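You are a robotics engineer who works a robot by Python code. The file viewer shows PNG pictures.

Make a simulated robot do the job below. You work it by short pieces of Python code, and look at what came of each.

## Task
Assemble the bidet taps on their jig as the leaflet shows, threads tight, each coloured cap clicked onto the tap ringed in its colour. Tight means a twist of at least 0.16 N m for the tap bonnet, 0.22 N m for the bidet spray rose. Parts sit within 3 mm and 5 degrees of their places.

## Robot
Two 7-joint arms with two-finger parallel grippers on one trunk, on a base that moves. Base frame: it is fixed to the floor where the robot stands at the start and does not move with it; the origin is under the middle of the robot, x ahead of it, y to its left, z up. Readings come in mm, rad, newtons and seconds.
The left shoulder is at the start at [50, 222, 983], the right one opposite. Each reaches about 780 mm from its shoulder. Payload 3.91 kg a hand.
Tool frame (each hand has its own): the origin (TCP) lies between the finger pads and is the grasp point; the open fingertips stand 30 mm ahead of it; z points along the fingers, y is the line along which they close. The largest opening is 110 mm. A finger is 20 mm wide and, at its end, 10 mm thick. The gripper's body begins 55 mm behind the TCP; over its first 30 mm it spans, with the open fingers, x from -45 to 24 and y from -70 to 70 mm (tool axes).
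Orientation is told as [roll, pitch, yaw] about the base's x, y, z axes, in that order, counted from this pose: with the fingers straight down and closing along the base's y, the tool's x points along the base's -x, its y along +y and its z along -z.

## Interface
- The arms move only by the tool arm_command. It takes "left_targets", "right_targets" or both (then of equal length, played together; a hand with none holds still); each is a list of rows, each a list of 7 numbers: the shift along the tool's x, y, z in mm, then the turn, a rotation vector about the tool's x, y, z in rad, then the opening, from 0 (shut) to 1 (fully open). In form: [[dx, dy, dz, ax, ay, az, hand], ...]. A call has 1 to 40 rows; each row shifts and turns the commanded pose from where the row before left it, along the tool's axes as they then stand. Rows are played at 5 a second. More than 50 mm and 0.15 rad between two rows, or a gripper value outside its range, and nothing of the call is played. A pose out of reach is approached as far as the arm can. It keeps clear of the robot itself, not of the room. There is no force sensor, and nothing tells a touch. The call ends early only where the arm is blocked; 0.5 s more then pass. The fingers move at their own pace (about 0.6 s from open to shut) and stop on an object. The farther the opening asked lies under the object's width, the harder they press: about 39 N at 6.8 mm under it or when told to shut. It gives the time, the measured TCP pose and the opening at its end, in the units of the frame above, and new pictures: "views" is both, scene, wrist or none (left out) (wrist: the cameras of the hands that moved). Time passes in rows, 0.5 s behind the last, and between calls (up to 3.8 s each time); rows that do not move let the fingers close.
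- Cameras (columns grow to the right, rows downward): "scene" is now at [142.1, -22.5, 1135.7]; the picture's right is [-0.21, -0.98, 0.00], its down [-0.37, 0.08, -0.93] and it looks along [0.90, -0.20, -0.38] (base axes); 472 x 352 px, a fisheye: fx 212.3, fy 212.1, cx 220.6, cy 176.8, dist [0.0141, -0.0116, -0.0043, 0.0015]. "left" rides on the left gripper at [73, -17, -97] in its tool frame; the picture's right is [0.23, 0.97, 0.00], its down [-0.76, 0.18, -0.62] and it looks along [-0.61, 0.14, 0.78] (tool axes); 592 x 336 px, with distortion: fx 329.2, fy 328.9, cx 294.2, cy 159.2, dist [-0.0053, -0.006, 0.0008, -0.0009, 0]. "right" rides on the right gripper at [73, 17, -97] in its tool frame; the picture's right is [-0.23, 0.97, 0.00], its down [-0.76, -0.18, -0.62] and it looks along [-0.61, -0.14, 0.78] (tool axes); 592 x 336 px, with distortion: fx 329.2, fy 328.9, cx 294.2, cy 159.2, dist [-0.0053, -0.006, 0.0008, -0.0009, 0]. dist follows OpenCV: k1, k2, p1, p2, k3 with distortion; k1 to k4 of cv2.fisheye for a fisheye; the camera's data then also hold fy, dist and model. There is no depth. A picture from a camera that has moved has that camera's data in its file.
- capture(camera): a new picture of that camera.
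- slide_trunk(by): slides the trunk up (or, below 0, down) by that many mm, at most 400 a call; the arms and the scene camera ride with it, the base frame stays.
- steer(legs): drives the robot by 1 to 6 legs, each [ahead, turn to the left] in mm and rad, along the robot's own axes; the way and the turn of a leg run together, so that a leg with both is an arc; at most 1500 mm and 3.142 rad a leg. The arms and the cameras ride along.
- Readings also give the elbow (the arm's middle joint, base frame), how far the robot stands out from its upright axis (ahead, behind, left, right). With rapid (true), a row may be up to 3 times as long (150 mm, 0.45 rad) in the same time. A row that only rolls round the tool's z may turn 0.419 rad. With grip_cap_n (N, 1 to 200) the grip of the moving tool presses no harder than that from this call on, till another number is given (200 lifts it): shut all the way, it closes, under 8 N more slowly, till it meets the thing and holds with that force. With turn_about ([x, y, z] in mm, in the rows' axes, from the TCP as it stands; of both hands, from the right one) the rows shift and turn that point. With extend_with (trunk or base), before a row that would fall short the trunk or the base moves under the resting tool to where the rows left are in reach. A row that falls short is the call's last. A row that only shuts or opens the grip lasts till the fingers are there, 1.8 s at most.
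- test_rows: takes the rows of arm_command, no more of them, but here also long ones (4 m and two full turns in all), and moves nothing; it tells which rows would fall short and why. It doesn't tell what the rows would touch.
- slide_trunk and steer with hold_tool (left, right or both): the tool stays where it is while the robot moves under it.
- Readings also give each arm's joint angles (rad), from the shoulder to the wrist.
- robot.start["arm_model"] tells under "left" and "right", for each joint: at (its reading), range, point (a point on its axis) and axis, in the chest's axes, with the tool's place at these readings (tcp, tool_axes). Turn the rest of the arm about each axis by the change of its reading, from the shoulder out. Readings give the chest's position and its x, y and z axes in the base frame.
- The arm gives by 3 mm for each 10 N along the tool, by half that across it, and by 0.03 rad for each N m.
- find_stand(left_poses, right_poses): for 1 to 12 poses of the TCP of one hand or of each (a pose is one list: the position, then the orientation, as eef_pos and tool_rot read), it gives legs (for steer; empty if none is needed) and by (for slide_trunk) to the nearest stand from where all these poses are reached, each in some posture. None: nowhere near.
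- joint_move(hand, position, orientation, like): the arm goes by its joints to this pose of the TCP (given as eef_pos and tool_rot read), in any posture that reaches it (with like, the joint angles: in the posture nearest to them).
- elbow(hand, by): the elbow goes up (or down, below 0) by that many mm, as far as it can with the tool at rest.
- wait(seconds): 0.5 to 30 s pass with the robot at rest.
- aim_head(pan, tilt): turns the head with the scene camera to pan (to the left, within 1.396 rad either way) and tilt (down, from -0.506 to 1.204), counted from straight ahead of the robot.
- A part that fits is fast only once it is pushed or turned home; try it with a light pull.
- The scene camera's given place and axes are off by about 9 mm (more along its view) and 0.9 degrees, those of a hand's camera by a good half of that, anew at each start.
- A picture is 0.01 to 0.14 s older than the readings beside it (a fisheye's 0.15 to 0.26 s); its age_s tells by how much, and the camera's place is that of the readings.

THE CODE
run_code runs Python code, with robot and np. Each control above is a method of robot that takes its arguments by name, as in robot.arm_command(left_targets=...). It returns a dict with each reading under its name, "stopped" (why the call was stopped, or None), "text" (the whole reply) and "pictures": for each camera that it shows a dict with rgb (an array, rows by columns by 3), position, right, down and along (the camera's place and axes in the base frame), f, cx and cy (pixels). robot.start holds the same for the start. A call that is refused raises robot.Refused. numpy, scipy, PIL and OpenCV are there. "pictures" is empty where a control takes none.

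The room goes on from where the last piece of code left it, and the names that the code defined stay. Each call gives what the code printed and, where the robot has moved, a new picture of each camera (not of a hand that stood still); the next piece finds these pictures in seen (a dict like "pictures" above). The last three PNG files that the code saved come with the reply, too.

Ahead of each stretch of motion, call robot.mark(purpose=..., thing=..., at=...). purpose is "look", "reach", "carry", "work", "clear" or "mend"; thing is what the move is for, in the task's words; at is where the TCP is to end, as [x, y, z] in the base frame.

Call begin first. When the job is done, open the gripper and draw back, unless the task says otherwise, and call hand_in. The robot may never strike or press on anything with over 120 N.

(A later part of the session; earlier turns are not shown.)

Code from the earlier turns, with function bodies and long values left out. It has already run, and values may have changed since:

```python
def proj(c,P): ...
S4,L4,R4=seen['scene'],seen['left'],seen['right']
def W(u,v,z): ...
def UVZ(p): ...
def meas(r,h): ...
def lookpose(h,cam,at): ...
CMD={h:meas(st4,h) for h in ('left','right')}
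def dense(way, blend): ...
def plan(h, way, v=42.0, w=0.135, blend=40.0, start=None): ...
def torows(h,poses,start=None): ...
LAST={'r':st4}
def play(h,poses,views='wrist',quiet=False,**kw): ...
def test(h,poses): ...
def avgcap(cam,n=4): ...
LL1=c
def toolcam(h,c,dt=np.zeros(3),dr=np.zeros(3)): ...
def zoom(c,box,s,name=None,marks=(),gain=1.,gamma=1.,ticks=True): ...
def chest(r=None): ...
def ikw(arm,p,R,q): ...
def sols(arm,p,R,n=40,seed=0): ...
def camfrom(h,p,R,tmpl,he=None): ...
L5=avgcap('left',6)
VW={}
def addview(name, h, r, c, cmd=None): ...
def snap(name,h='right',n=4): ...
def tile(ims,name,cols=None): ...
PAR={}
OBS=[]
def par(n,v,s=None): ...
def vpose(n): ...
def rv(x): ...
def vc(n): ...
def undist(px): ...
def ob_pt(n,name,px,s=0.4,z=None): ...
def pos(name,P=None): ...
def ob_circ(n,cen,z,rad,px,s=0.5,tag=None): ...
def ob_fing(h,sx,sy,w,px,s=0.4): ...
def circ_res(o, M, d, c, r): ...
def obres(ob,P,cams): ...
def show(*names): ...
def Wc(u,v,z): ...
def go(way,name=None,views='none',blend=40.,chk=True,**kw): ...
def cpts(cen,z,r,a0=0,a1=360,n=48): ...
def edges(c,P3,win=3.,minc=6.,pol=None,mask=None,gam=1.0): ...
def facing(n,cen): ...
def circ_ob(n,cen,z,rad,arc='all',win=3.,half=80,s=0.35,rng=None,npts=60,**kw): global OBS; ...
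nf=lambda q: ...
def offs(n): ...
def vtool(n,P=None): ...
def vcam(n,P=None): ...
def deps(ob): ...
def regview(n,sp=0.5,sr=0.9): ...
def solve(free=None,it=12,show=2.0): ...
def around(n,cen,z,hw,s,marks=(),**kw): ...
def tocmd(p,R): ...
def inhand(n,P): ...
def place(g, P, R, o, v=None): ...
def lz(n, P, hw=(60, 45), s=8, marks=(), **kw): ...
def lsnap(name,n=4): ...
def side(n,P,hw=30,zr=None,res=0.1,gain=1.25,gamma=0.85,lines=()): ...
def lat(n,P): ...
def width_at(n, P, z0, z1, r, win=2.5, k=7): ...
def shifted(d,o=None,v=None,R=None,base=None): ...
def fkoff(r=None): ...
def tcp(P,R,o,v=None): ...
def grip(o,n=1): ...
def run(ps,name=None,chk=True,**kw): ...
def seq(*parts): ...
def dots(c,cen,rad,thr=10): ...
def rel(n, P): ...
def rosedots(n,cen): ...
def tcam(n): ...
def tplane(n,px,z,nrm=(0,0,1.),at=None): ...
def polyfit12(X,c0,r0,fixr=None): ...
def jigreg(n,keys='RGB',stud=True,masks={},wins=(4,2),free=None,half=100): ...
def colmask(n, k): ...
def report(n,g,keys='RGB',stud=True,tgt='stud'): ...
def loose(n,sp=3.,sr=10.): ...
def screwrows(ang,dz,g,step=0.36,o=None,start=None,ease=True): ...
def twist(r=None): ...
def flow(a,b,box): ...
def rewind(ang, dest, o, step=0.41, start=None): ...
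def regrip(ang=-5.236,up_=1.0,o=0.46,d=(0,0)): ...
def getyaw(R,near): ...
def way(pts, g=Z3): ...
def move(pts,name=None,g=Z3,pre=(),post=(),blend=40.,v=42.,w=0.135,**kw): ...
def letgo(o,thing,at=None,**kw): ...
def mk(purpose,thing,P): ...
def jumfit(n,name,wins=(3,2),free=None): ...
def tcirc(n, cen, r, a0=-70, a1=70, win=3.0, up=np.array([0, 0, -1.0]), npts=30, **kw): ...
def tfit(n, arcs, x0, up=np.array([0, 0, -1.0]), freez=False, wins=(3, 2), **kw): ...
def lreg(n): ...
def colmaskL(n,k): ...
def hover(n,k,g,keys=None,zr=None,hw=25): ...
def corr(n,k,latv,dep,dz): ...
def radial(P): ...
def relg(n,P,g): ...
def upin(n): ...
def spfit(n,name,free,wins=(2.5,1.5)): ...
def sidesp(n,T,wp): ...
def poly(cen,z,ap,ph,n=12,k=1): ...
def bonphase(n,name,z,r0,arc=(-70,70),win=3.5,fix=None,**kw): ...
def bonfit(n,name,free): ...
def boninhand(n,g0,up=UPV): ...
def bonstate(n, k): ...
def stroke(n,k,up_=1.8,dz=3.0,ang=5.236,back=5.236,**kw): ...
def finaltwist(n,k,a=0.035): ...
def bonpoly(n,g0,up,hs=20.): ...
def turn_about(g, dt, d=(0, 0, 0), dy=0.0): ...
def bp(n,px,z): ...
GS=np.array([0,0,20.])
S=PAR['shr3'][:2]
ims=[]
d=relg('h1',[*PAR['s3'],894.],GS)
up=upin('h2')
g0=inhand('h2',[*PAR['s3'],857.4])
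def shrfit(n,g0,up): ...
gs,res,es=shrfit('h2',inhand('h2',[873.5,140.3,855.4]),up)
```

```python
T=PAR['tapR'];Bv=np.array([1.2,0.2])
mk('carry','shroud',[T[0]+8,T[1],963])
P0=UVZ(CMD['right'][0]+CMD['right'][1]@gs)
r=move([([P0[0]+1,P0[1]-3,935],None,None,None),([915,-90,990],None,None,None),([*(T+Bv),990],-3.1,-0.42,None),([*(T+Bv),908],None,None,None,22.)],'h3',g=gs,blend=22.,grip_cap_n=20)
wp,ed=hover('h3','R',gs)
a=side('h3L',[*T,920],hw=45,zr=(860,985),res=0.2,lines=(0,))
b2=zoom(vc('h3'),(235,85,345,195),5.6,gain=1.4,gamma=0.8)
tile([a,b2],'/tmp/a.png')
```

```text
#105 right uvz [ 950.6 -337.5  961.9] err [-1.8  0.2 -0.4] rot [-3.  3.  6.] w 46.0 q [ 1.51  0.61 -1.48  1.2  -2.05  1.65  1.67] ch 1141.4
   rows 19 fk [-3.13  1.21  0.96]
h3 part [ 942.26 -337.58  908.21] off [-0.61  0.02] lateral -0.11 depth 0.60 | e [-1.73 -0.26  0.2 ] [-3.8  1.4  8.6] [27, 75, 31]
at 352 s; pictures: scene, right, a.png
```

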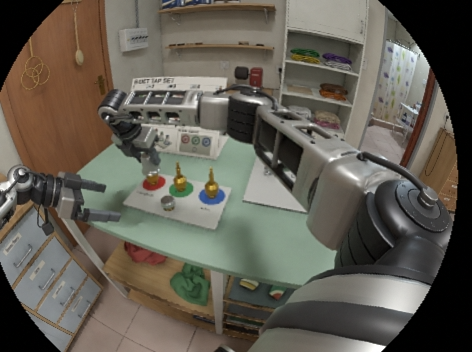

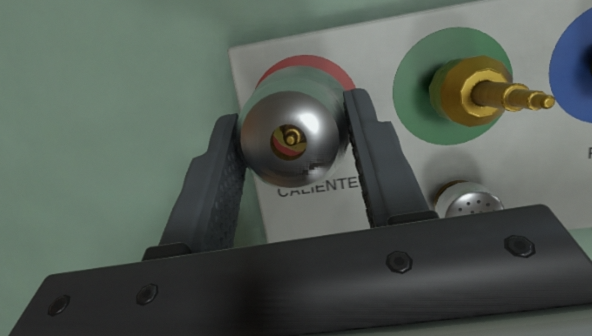

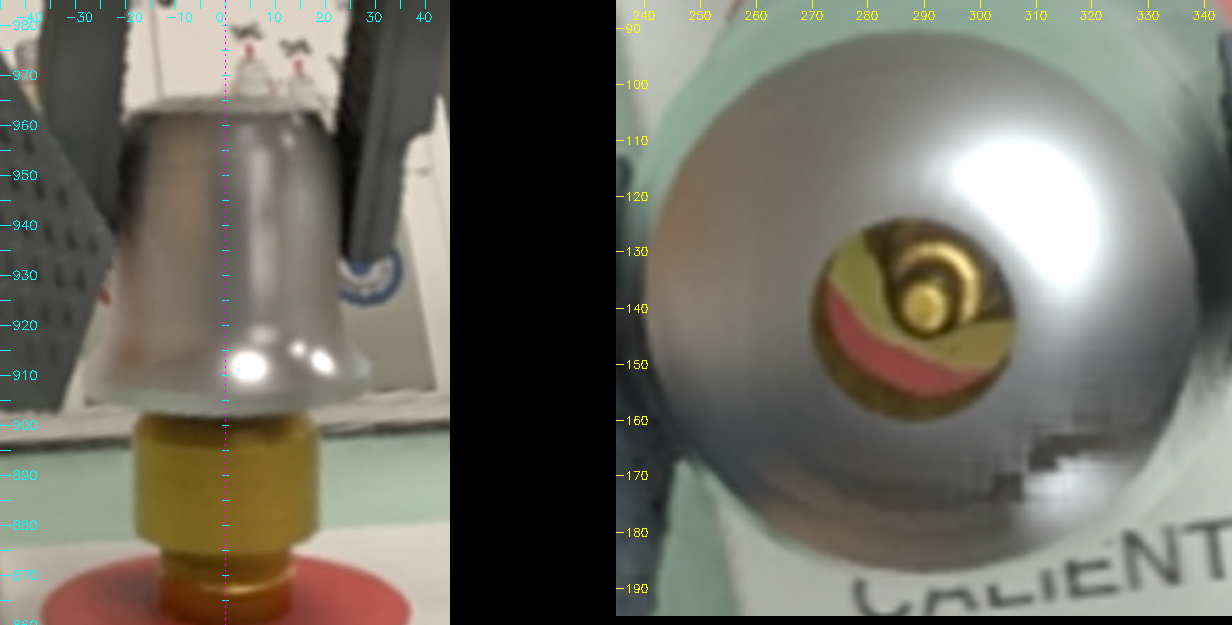

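```python
HP=(288.2,142.1)
h=bp('h3',HP,wp[2]+57.55);s=bp('h3',(289.9,140.2),959.5);print(h,s,wp)
d=s[:2]-h[:2]
mk('carry','shroud',[T[0]+8,T[1],944])
r=move([(('d',[d[0],d[1],-6.]),None,None,None,7.),(('d',[0,0,-13.]),None,None,None,7.)],'h4',blend=2.,grip_cap_n=20)
wp,ed=hover('h4','R',gs)
a=side('h4L',[*T,920],hw=45,zr=(860,985),res=0.2,lines=(0,))
b2=zoom(vc('h4'),(258,112,320,174),10,gain=1.4,gamma=0.8)
tile([a,b2],'/tmp/a.png')
```

```text
[ 942.217 -337.456  965.759] [ 942.778 -337.562  959.5  ] [ 942.258 -337.58   908.209]
#106 right uvz [ 950.8 -338.3  945.1] err [-2.1 -0.4  1.8] rot [-2.  5.  4.] w 46.0 q [ 1.48  0.61 -1.49  1.2  -2.07  1.62  1.68] ch 1141.4
   rows 3 fk [-2.03  0.44  2.96]
h4 part [ 943.2  -337.99  891.06] off [ 0.33 -0.39] lateral -0.32 depth -0.40 | e [-1.27 -0.54  2.04] [-3.5  2.6  7.2] [36, 75, 15]
at 353 s; pictures: scene, right, a.png
```

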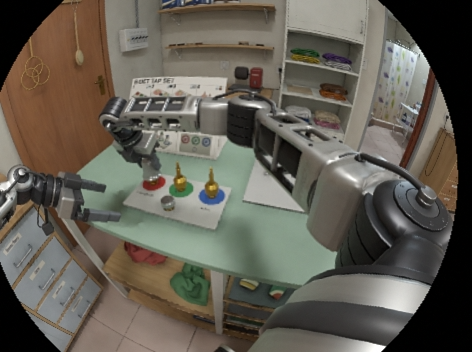

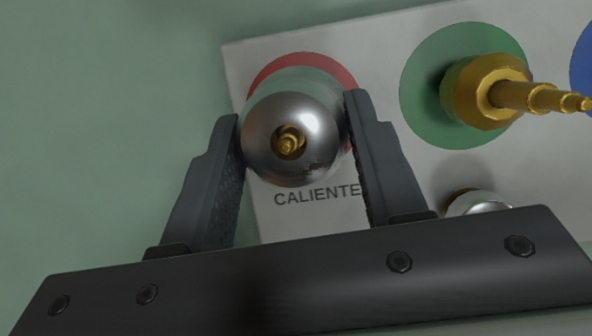

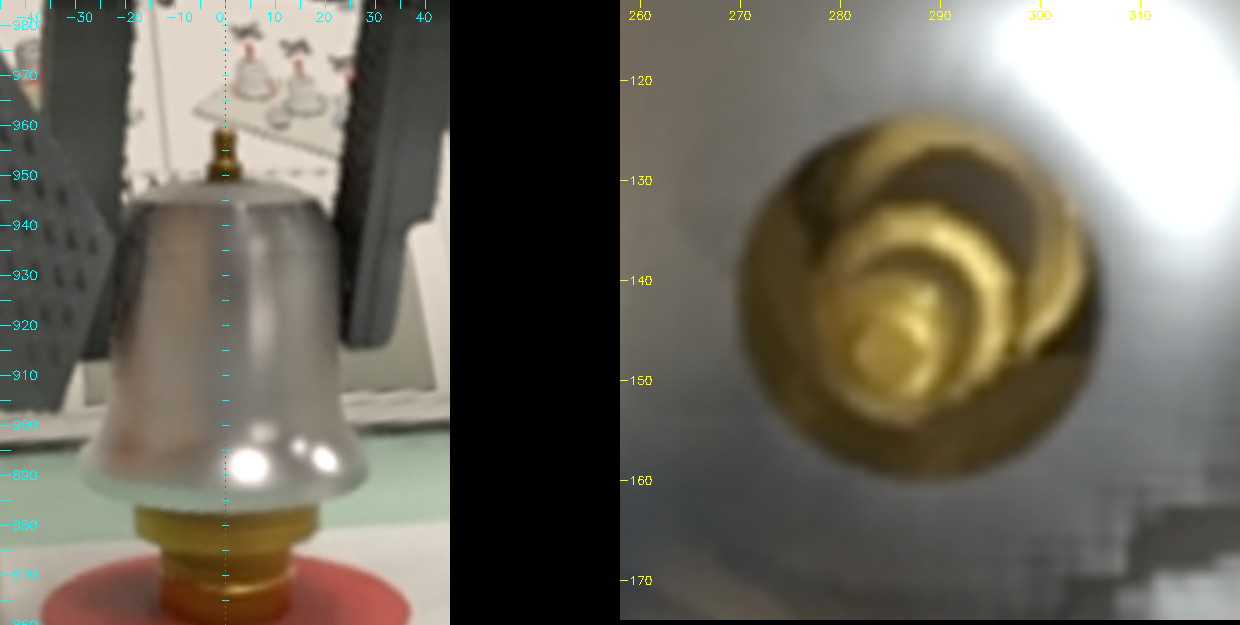

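```python
r=move([(('d',[-0.25,0.1,-11.]),None,None,None,4.)],'h5',grip_cap_n=20)
wp,ed=hover('h5','R',gs)
a=side('h5L',[*T,920],hw=45,zr=(855,980),res=0.2,lines=(0,))
b2=zoom(vc('h5'),(258,112,320,174),10,gain=1.4,gamma=0.8)
tile([a,b2],'/tmp/a.png')
```

```text
#107 right uvz [ 951.1 -337.8  933. ] err [-1.6 -0.   0.7] rot [-2.  3.  4.] w 46.0 q [ 1.46  0.61 -1.5   1.19 -2.08  1.6   1.69] ch 1141.4
   rows 3 fk [-2.88  1.1   2.6 ]
h5 part [ 942.83 -337.45  879.89] off [-0.03  0.15] lateral 0.14 depth 0.06 | e [-1.43 -0.09  1.88] [-3.6  1.4  7.6] [36, 75, 8]
at 354 s; pictures: scene, right, a.png
```

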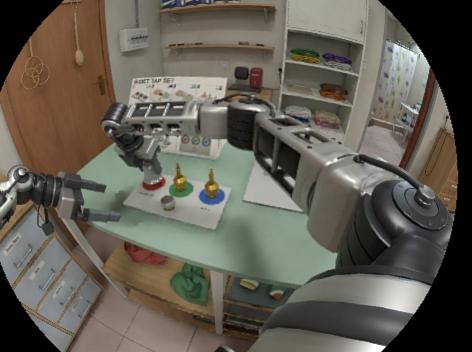

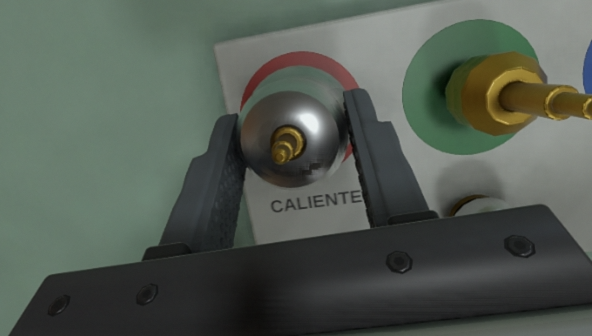

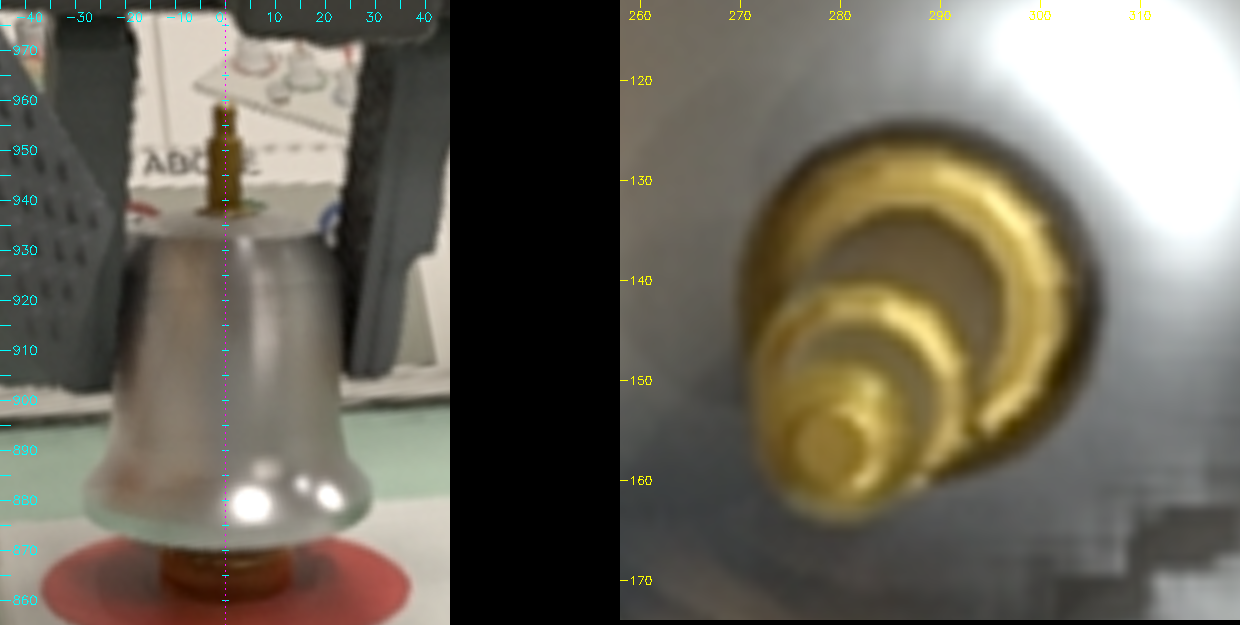

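```python
mk('work','shroud',[T[0]+8,T[1],916])
r=move([(('d',[0,0,-12.]),None,None,None,8.),(('d',[0,0,-6.]),None,None,None,3.)],'h6',grip_cap_n=20,blend=0.1)
wp,ed=hover('h6','R',gs)
a=side('h6L',[*T,920],hw=45,zr=(850,975),res=0.2,lines=(0,))
b2=zoom(vc('h6'),(200,40,400,240),3.1,gain=1.4,gamma=0.8)
tile([a,b2],'/tmp/a.png')
```

```text
#108 right uvz [ 950.3 -338.4  919.6] err [-2.4 -0.6  5.3] rot [-2.  7.  7.] w 46.0 q [ 1.44  0.61 -1.5   1.19 -2.09  1.57  1.7 ] ch 1140.0
   rows 4 fk [-1.74  0.53  3.99]
h6 part [ 942.56 -337.55  864.13] off [-0.3   0.04] lateral -0.02 depth 0.31 | e [-1.56 -0.1   4.1 ] [-3.1  3.7  9.6] [38, 72]
at 355 s; pictures: scene, right, a.png
```

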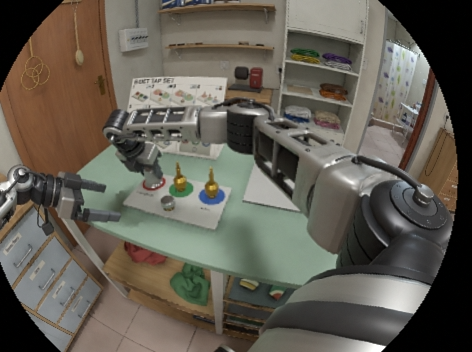

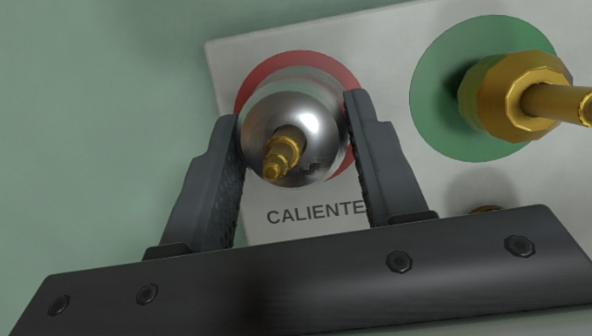

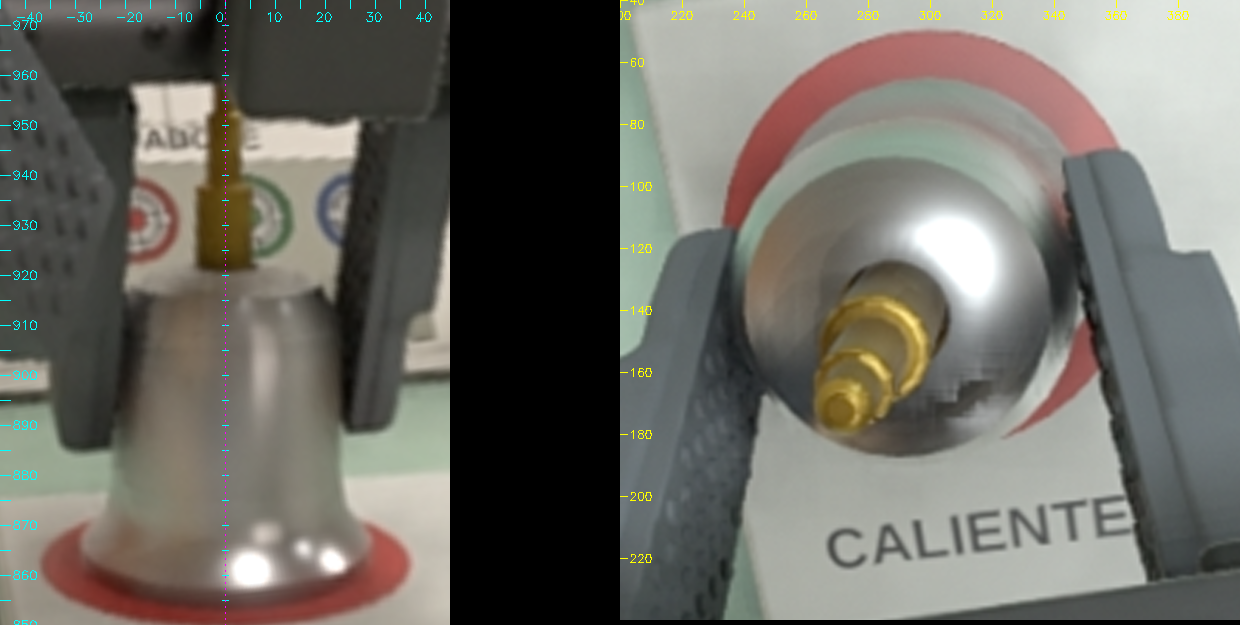

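```python
mk('work','shroud',[T[0]+8,T[1],921])
r=move([(('d',[0,0,6.]),None,None,None,3.)],'h7',grip_cap_n=20,blend=0.1)
wp,ed=hover('h7','R',gs)
a=side('h6L',[*T,920],hw=45,zr=(850,975),res=0.2,lines=(0,))
b2=side('h7L',[*T,920],hw=45,zr=(850,975),res=0.2,lines=(0,))
tile([a,b2],'/tmp/a.png')
```

```text
#109 right uvz [ 951.  -338.6  922.8] err [-1.7 -0.9  2.5] rot [-1.  2.  3.] w 46.0 q [ 1.44  0.61 -1.5   1.19 -2.08  1.58  1.7 ] ch 1141.0
   rows 3 fk [-2.01  0.32  3.04]
h7 part [ 942.88 -337.44  867.51] off [0.01 0.16] lateral 0.16 depth 0.03 | e [-1.42  0.    1.5 ] [-2.5  0.7  7.5] [39, 73]
at 356 s; pictures: scene, right, a.png
```

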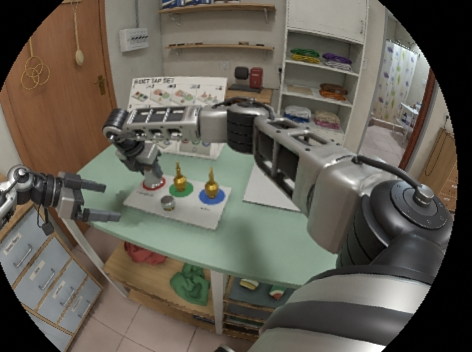

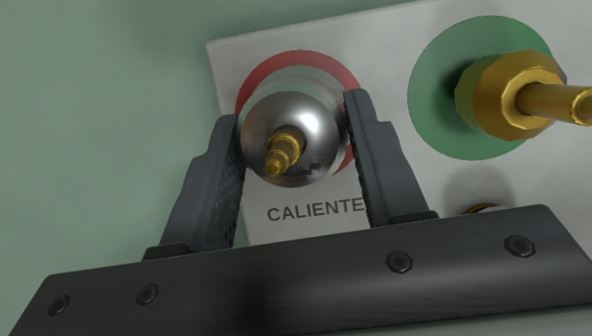

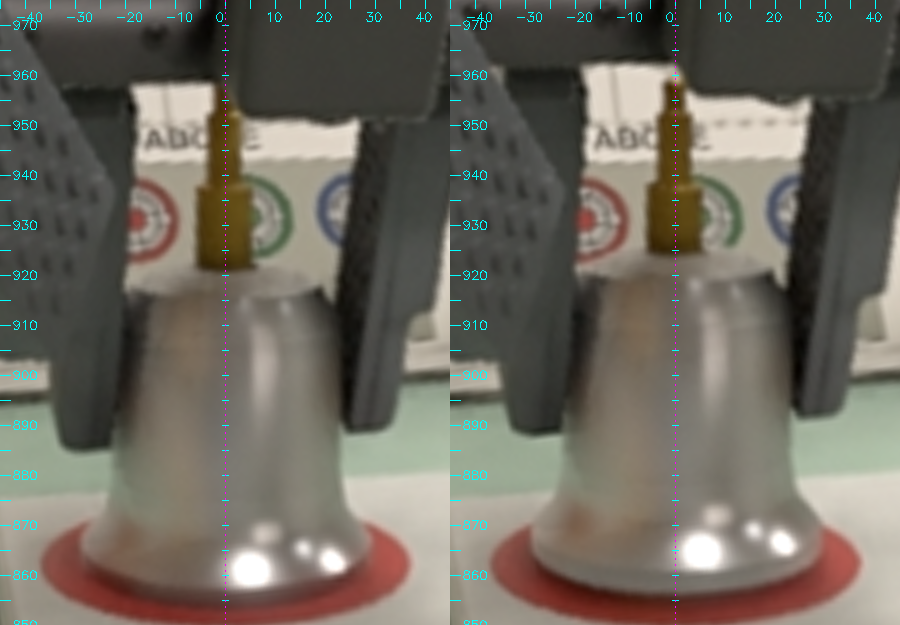

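```python
import os
print(os.listdir('/tmp'),os.listdir('.'))
print(list(VW)[:30])
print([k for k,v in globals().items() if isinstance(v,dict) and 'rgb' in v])
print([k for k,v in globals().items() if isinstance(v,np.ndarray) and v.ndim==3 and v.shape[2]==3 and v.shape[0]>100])
```

```text
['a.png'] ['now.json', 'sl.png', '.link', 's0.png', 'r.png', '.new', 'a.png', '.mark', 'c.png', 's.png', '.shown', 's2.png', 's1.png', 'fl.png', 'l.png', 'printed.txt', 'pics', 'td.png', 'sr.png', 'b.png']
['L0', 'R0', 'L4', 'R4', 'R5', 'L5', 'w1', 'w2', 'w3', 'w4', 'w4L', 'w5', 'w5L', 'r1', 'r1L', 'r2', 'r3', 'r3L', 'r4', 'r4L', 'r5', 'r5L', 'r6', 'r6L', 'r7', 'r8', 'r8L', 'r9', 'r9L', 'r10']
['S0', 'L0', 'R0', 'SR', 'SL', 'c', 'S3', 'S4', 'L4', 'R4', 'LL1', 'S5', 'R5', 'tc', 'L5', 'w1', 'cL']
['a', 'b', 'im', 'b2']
at 356 s; pictures: none, as the robot has not moved
```

```python
ims=[np.clip(np.asarray(x['rgb']),0,255).astype(np.uint8) for x in (LL1,L4,R4,L5)]
tile(ims,'/tmp/a.png',2)
```

```text
at 356 s; pictures: a.png
```

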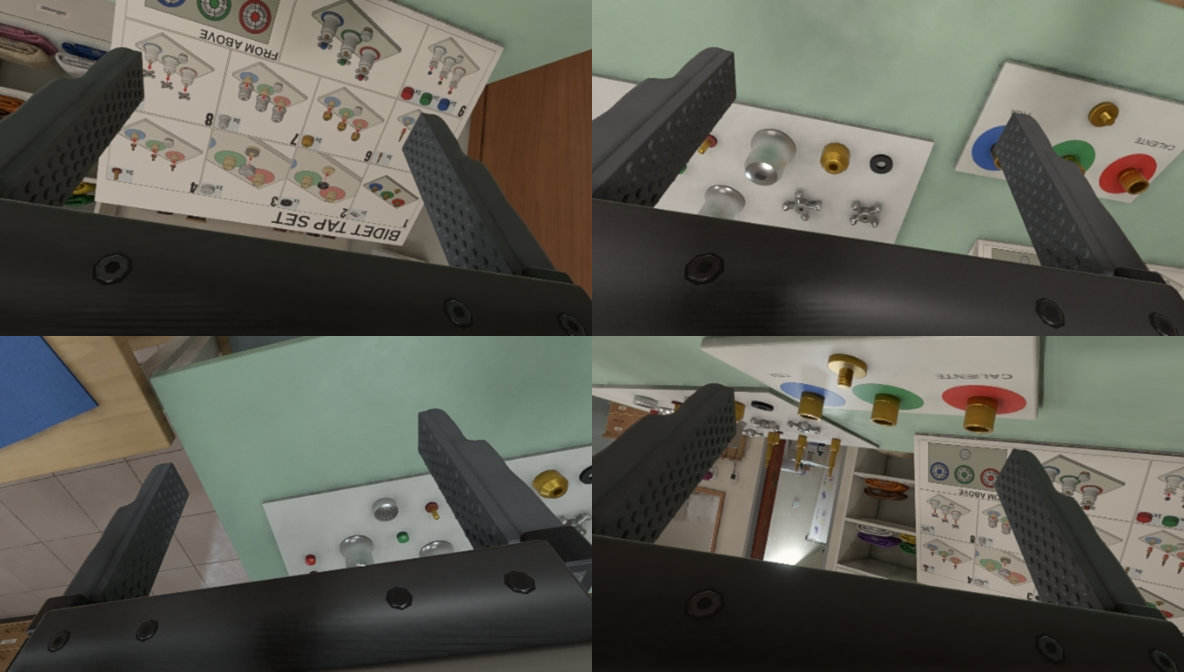

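```python
im=zoom(LL1,(100,0,500,170),3.6,gain=1.35,ticks=False)[::-1,::-1]
im2=zoom(L5,(325,98,592,200),5.39,gain=1.35,ticks=False)[::-1,::-1]
tile([im,im2],'/tmp/a.png',1)
```

```text
at 356 s; pictures: a.png
```

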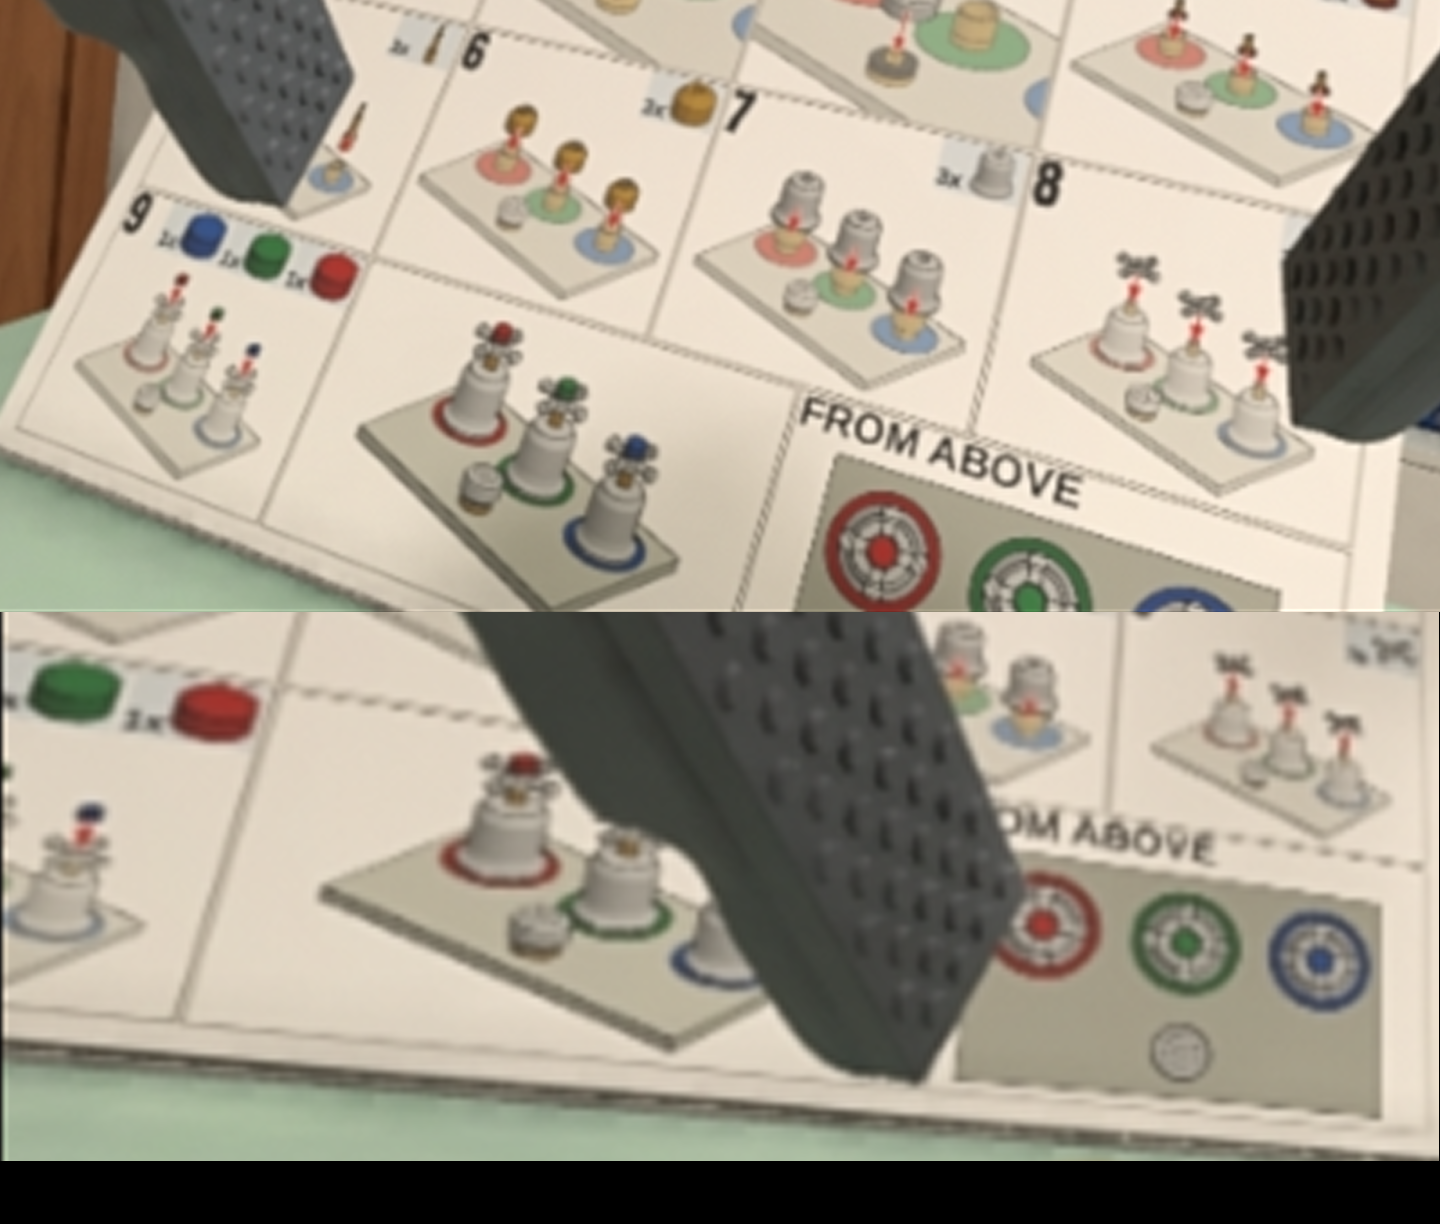

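```python
mk('work','shroud',[T[0]+8,T[1],911])
r=move([(('d',[0,0,-11.]),None,None,None,4.)],'h8',grip_cap_n=30,blend=0.1)
lsnap('h8L');lreg('h8L');print(fkoff())
tile([side(n,[*T,920],hw=40,zr=(850,945),res=0.19,lines=(0,)) for n in ('h6L','h7L','h8L')],'/tmp/a.png')
```

```text
#110 right uvz [ 950.8 -339.6  918.6] err [-1.9 -1.8  9.3] rot [1. 8. 6.] w 46.0 q [ 1.44  0.6  -1.5   1.18 -2.09  1.57  1.7 ] ch 1141.0
   rows 3 fk [-1.88  0.16  8.93]
[-1.88  0.16  8.93]
at 357 s; pictures: scene, right, a.png
```

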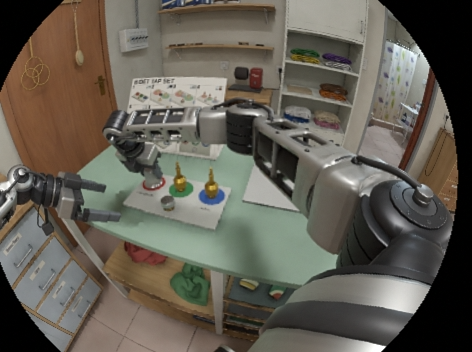

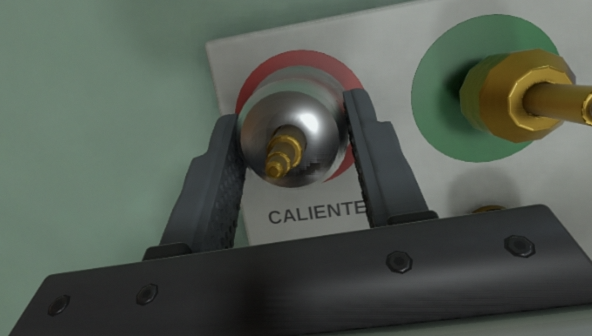

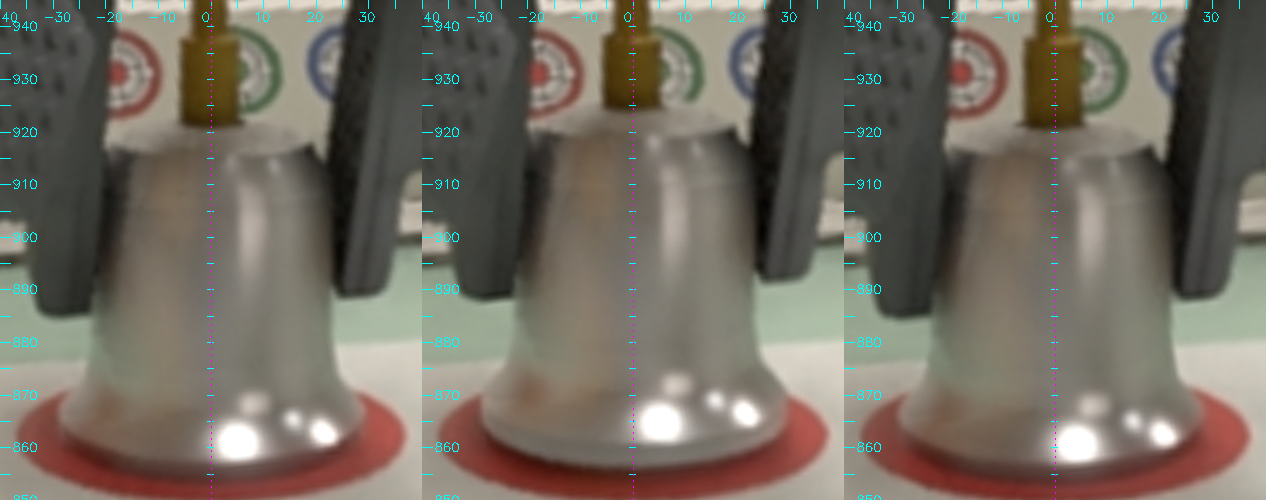

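```python
S=PAR['shr2'][:2]
mk('clear','shroud',[T[0]+8,T[1],1010])
p,R=CMD['right'];pu=p+np.array([0,0,6.5]);play('right',[(pu,R,0.0),(pu,R,0.6)],views='none',quiet=True)
mk('reach','shroud',[S[0]+8,S[1],958])
r=move([([T[0]+1,T[1],990],None,None,0.6),([880,-90,995],None,None,0.6),([S[0]+10,S[1]-20,980],None,None,0.6),([S[0]+0.5,S[1],938],-3.1,-0.42,0.6)],'h9',g=GS,blend=22.)
def shrfind(n,name,P0):
    regview(n,1.5,3.);par(name,P0)
    for win in (7,4,2.5):
        es=[circ_ob(n,name,'zs2','rs2','all',win,pol=(0.33,0.33,0.33))];solve([name],show=9)
    OBS[:]=[o for o in OBS if o.get('cen')!=name];print(name,PAR[name].round(2),len(es[0]));return es
es=shrfind('h9','s2',S)
zoom(vc('h9'),(0,0,592,336),2,'/tmp/a.png',marks=es+[(proj(vc('h9'),cpts(PAR['s2'],914.95,6.82)),(0,255,255))],gain=1.1)
```

```text
#112 right uvz [767.8 210.  957.3] err [ 0.8 -0.9  1.2] rot [1. 8. 5.] w 66.0 q [ 1.62  2.21 -1.61  1.71 -1.85  1.23  0.65] ch 1139.3
   rows 19 fk [-0.15  0.36  2.36]
s2 [755.78 211.04] 53
at 362 s; pictures: scene, right, a.png
```

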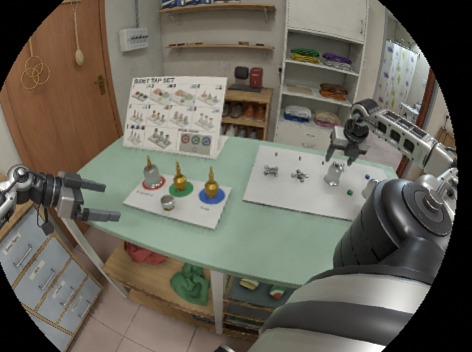

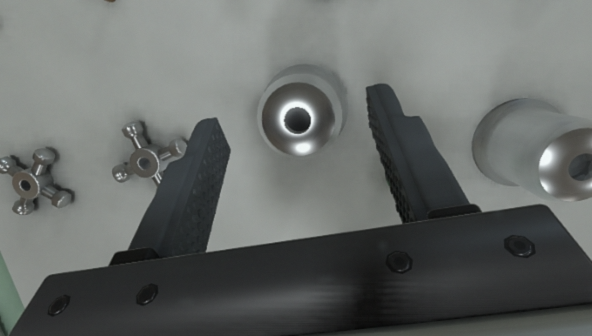

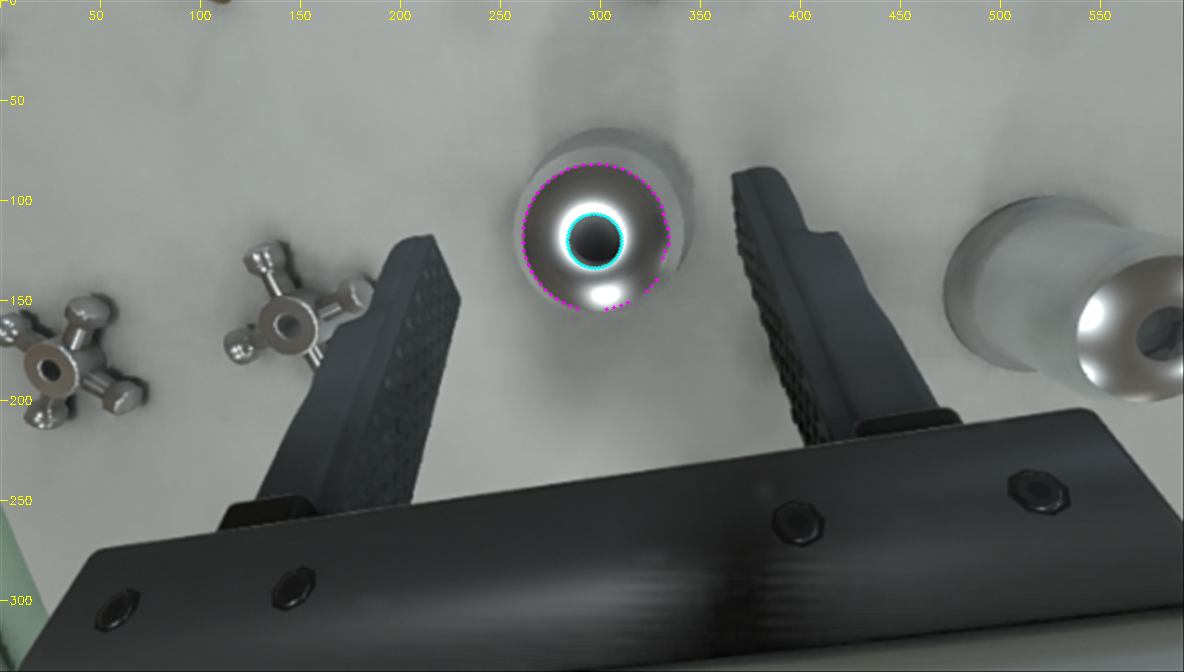

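```python
def shrpick(n0,name,n1):
    d=relg(n0,[*PAR[name],893.],GS);print(d)
    mk('reach','shroud',UVZ(CMD['right'][0])+d)
    r=move([(('d',d),None,None,0.55,25.)],n1,post=(0.0,),grip_cap_n=20)
    regview(n1,1.5,3.);up=upin(n1)
    g,res,es=shrfit(n1,inhand(n1,[*PAR[name],856]),up);print('in hand',g.round(2),res,len(es[0]),r['right_width']);return g,res,es
def shrcarry(k,n,via):
    T=PAR['tap'+k];Bv=np.array([1.5,0.2])
    mk('carry','shroud',[T[0]+8,T[1],963])
    P0=UVZ(CMD['right'][0]+CMD['right'][1]@gs)
    r=move([([P0[0]+1,P0[1]-2,940],None,None,None)]+via+[([*(T+Bv),990],-3.1,-0.42,None),([*(T+Bv),908],None,None,None,22.)],n,g=gs,blend=22.,grip_cap_n=20)
    wp,ed=hover(n,k,gs)
    a=side(n+'L',[*T,920],hw=45,zr=(860,985),res=0.2,lines=(0,))
    b2=zoom(vc(n),(258,112,320,174),10,gain=1.4,gamma=0.8)
    tile([a,b2],'/tmp/a.png');return wp
gs,res,es=shrpick('h9','s2','h10')
if res<0.1 and len(es[0])>15 and 44<LAST['r']['right_width']<48:
    T=PAR['tapG'];wp=shrcarry('G','h11',[([890,-60,990],None,None,None)])
```

```text
[ -1.888   0.08  -45.   ]
#113 right uvz [765.6 212.5 913.9] err [0.6 1.5 2.8] rot [-1.  8.  6.] w 46.4 q [ 1.62  2.2  -1.74  1.69 -1.88  1.1   0.68] ch 1134.4
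   rows 4 fk [0.79 0.58 1.64]
in hand [-15.4   -0.01  54.41] 0.029 27 46.4
#114 right uvz [ 952.3 -243.8  964.9] err [-0.9 -0.8  1.5] rot [1. 8. 6.] w 46.4 q [ 1.47  0.93 -1.45  1.68 -2.04  1.72  1.81] ch 1143.2
   rows 19 fk [-0.48 -0.73  0.99]
h11 part [ 944.48 -244.04  909.49] off [ 1.13 -1.24] lateral -0.56 depth -1.58 | e [-0.14 -1.36  1.46] [-1.4  4.   9.7] [38, 33, 74]
at 368 s; pictures: scene, right, a.png
```

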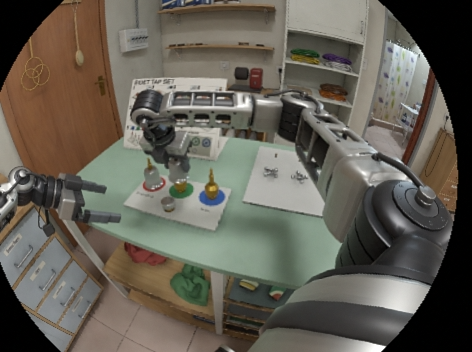

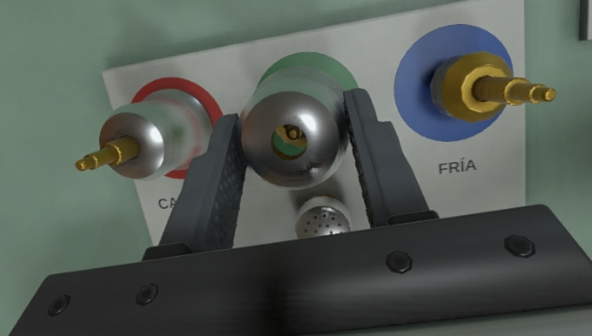

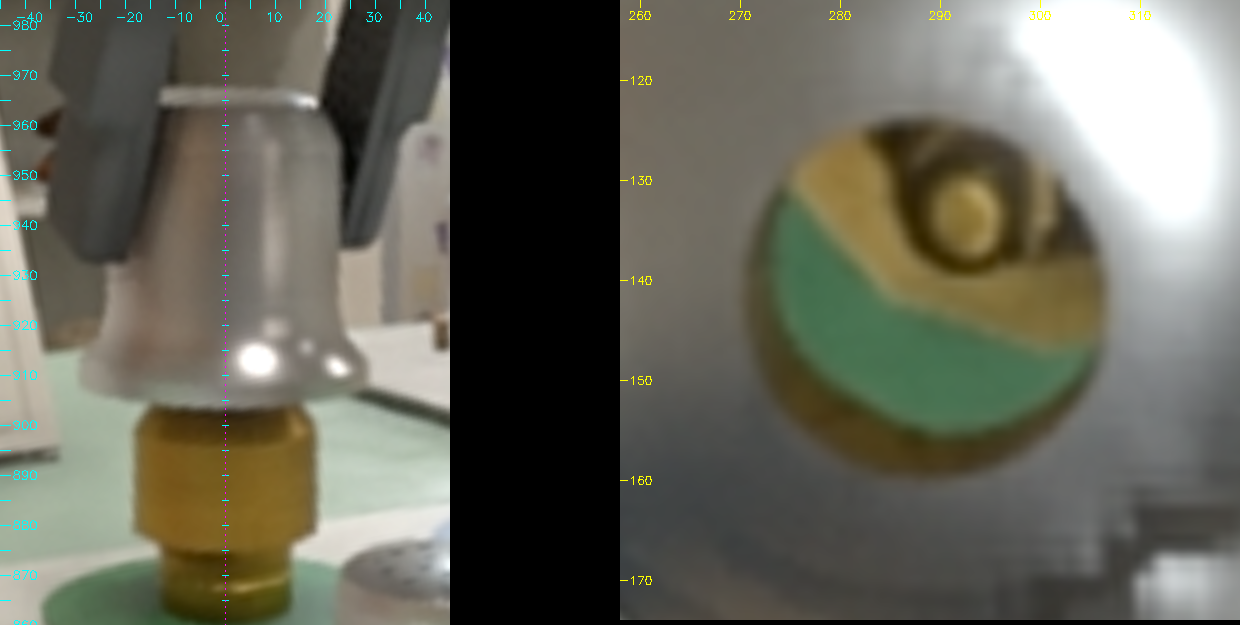

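```python
HP=(288.6,141.8)
h=bp('h11',HP,wp[2]+57.55);s=bp('h11',(292.5,133.8),959.5);print(h,s,wp)
d=s[:2]-h[:2]
def shrstep(k,n,d,dz,v=7.,first=-6.):
    r=move([(('d',[d[0],d[1],first]),None,None,None,v),(('d',[0,0,dz-first]),None,None,None,v)],n,blend=2.,grip_cap_n=20)
    wp,ed=hover(n,k,gs)
    a=side(n+'L',[*T,920],hw=45,zr=(855,980),res=0.2,lines=(0,))
    b2=zoom(vc(n),(258,112,320,174),10,gain=1.4,gamma=0.8)
    tile([a,b2],'/tmp/a.png');return wp
mk('carry','shroud',[T[0]+8,T[1],945])
wp=shrstep('G','h12',d,890-wp[2]-1.)
```

```text
[ 944.548 -243.775  967.043] [ 943.022 -242.763  959.5  ] [ 944.479 -244.041  909.493]
#115 right uvz [ 951.7 -242.8  944.8] err [ 0.  -0.8  1.9] rot [-1.  8.  6.] w 46.4 q [ 1.43  0.93 -1.47  1.67 -2.06  1.68  1.82] ch 1143.1
   rows 4 fk [-0.19 -1.55  1.64]
h12 part [ 943.54 -243.46  889.48] off [ 0.19 -0.66] lateral -0.50 depth -0.48 | e [ 0.46 -1.83  1.94] [-2.8  4.  10.2] [40, 33, 71]
at 369 s; pictures: scene, right, a.png
```

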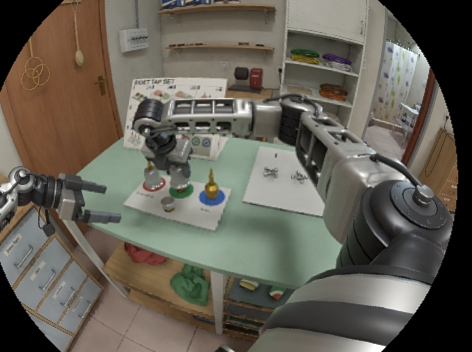

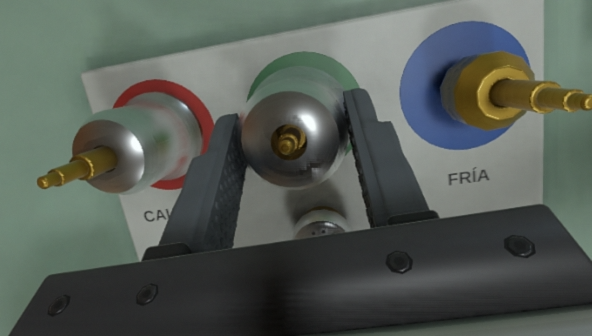

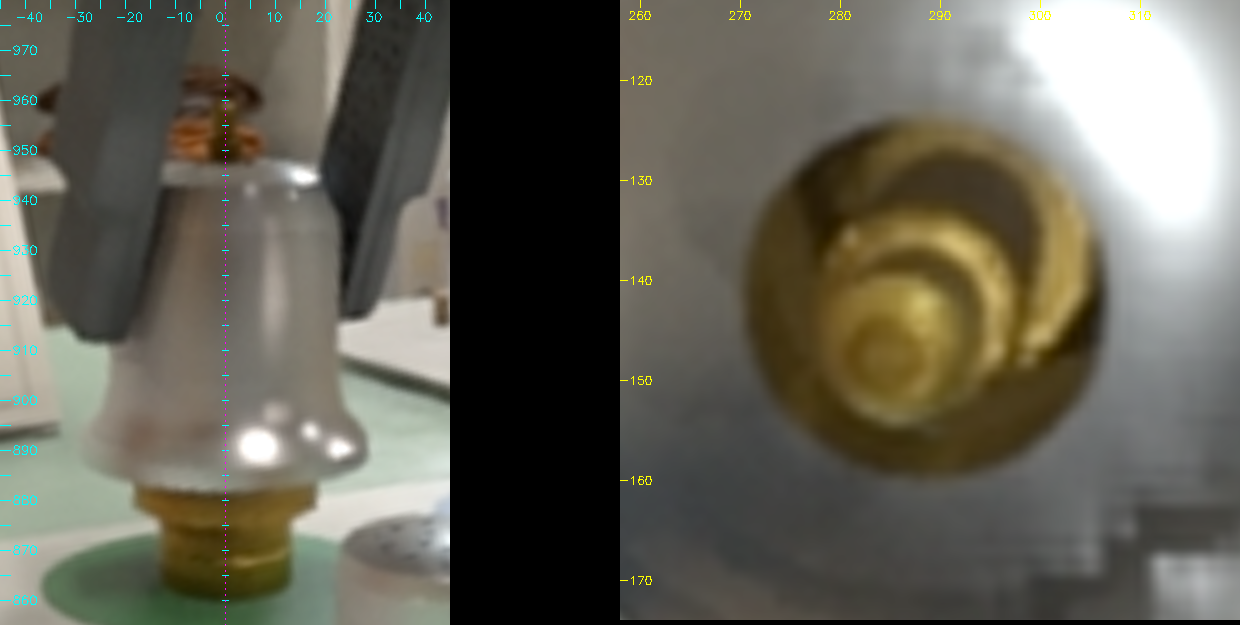

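```python
def shrhome(k,n,d,z0):
    f0=fkoff()[2]
    r=move([(('d',[d[0],d[1],-10.]),None,None,None,4.)],None,grip_cap_n=20)
    f1=fkoff()[2];e1=UVZ(meas(r,'right')[0]-CMD['right'][0])[2]
    if (f1-f0)+(e1-f0)>5.: print('LOADED',f0,f1,e1);snap(n);return hover(n,k,gs)[0]
    mk('work','shroud',[T[0]+8,T[1],914])
    r=move([(('d',[0,0,863.9-(z0-10)+2]),None,None,None,8.),(('d',[0,0,-7.]),None,None,None,3.5)],n,grip_cap_n=25,blend=0.1)
    lsnap(n+'L');lreg(n+'L');regview(n,5,5)
    tile([side(n+'L',[*T,920],hw=45,zr=(850,975),res=0.2,lines=(0,)),zoom(vc(n),(200,40,400,240),3.1,gain=1.4,gamma=0.8)],'/tmp/a.png')
shrhome('G','h13',(-0.25,0.2),wp[2])
```

```text
#116 right uvz [ 949.9 -243.   933.9] err [-1.5 -1.2  1. ] rot [1. 6. 6.] w 46.4 q [ 1.41  0.94 -1.47  1.67 -2.08  1.66  1.82] ch 1143.1
   rows 3 fk [-0.91 -0.44  0.72]
#117 right uvz [ 949.4 -243.   919.2] err [-2.  -1.2  6.9] rot [-1. 10.  7.] w 46.3 q [ 1.38  0.93 -1.48  1.66 -2.1   1.63  1.83] ch 1144.0
   rows 4 fk [-0.7  -0.07  6.47]
at 371 s; pictures: scene, right, a.png
```

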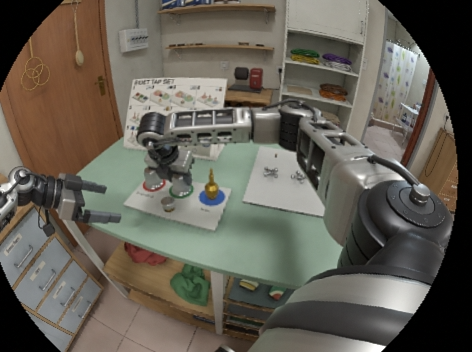

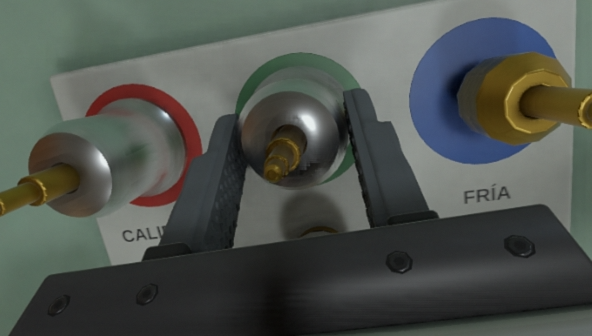

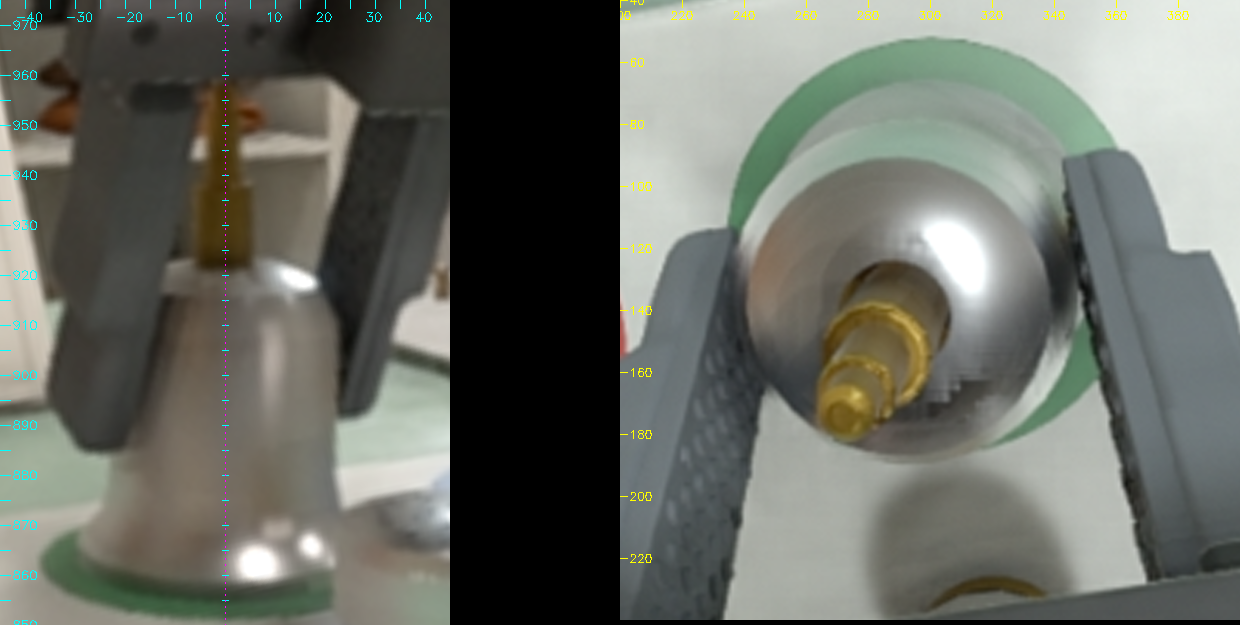

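```python
S=bp('h9',(582,166),915.)[:2]+np.array([1.5,0]);print(S)
mk('clear','shroud',[T[0]+8,T[1],1010])
p,R=CMD['right'];pu=p+np.array([0,0,4.5]);play('right',[(pu,R,0.0),(pu,R,0.6)],views='none',quiet=True)
mk('reach','shroud',[S[0]+8,S[1],958])
r=move([([T[0]+1,T[1],990],None,None,0.6),([900,-90,995],None,None,0.6),([S[0]+8,S[1]-25,980],None,None,0.6),([S[0],S[1],938],-3.1,-0.42,0.6)],'h14',g=GS,blend=22.)
es=shrfind('h14','s1',S)
zoom(vc('h14'),(0,0,592,336),2,'/tmp/a.png',marks=es+[(proj(vc('h14'),cpts(PAR['s1'],914.95,6.82)),(0,255,255))],gain=1.1)
```

```text
[799.529 344.522]
#119 right uvz [812.3 345.5 957.8] err [3.2 1.1 1.5] rot [-2.  2.  5.] w 66.4 q [ 1.68  2.52 -1.58  1.66 -1.76  1.23  0.26] ch 1140.6
   rows 19 fk [3.71 1.26 1.17]
s1 [797.41 344.68] 48
at 376 s; pictures: scene, right, a.png
```

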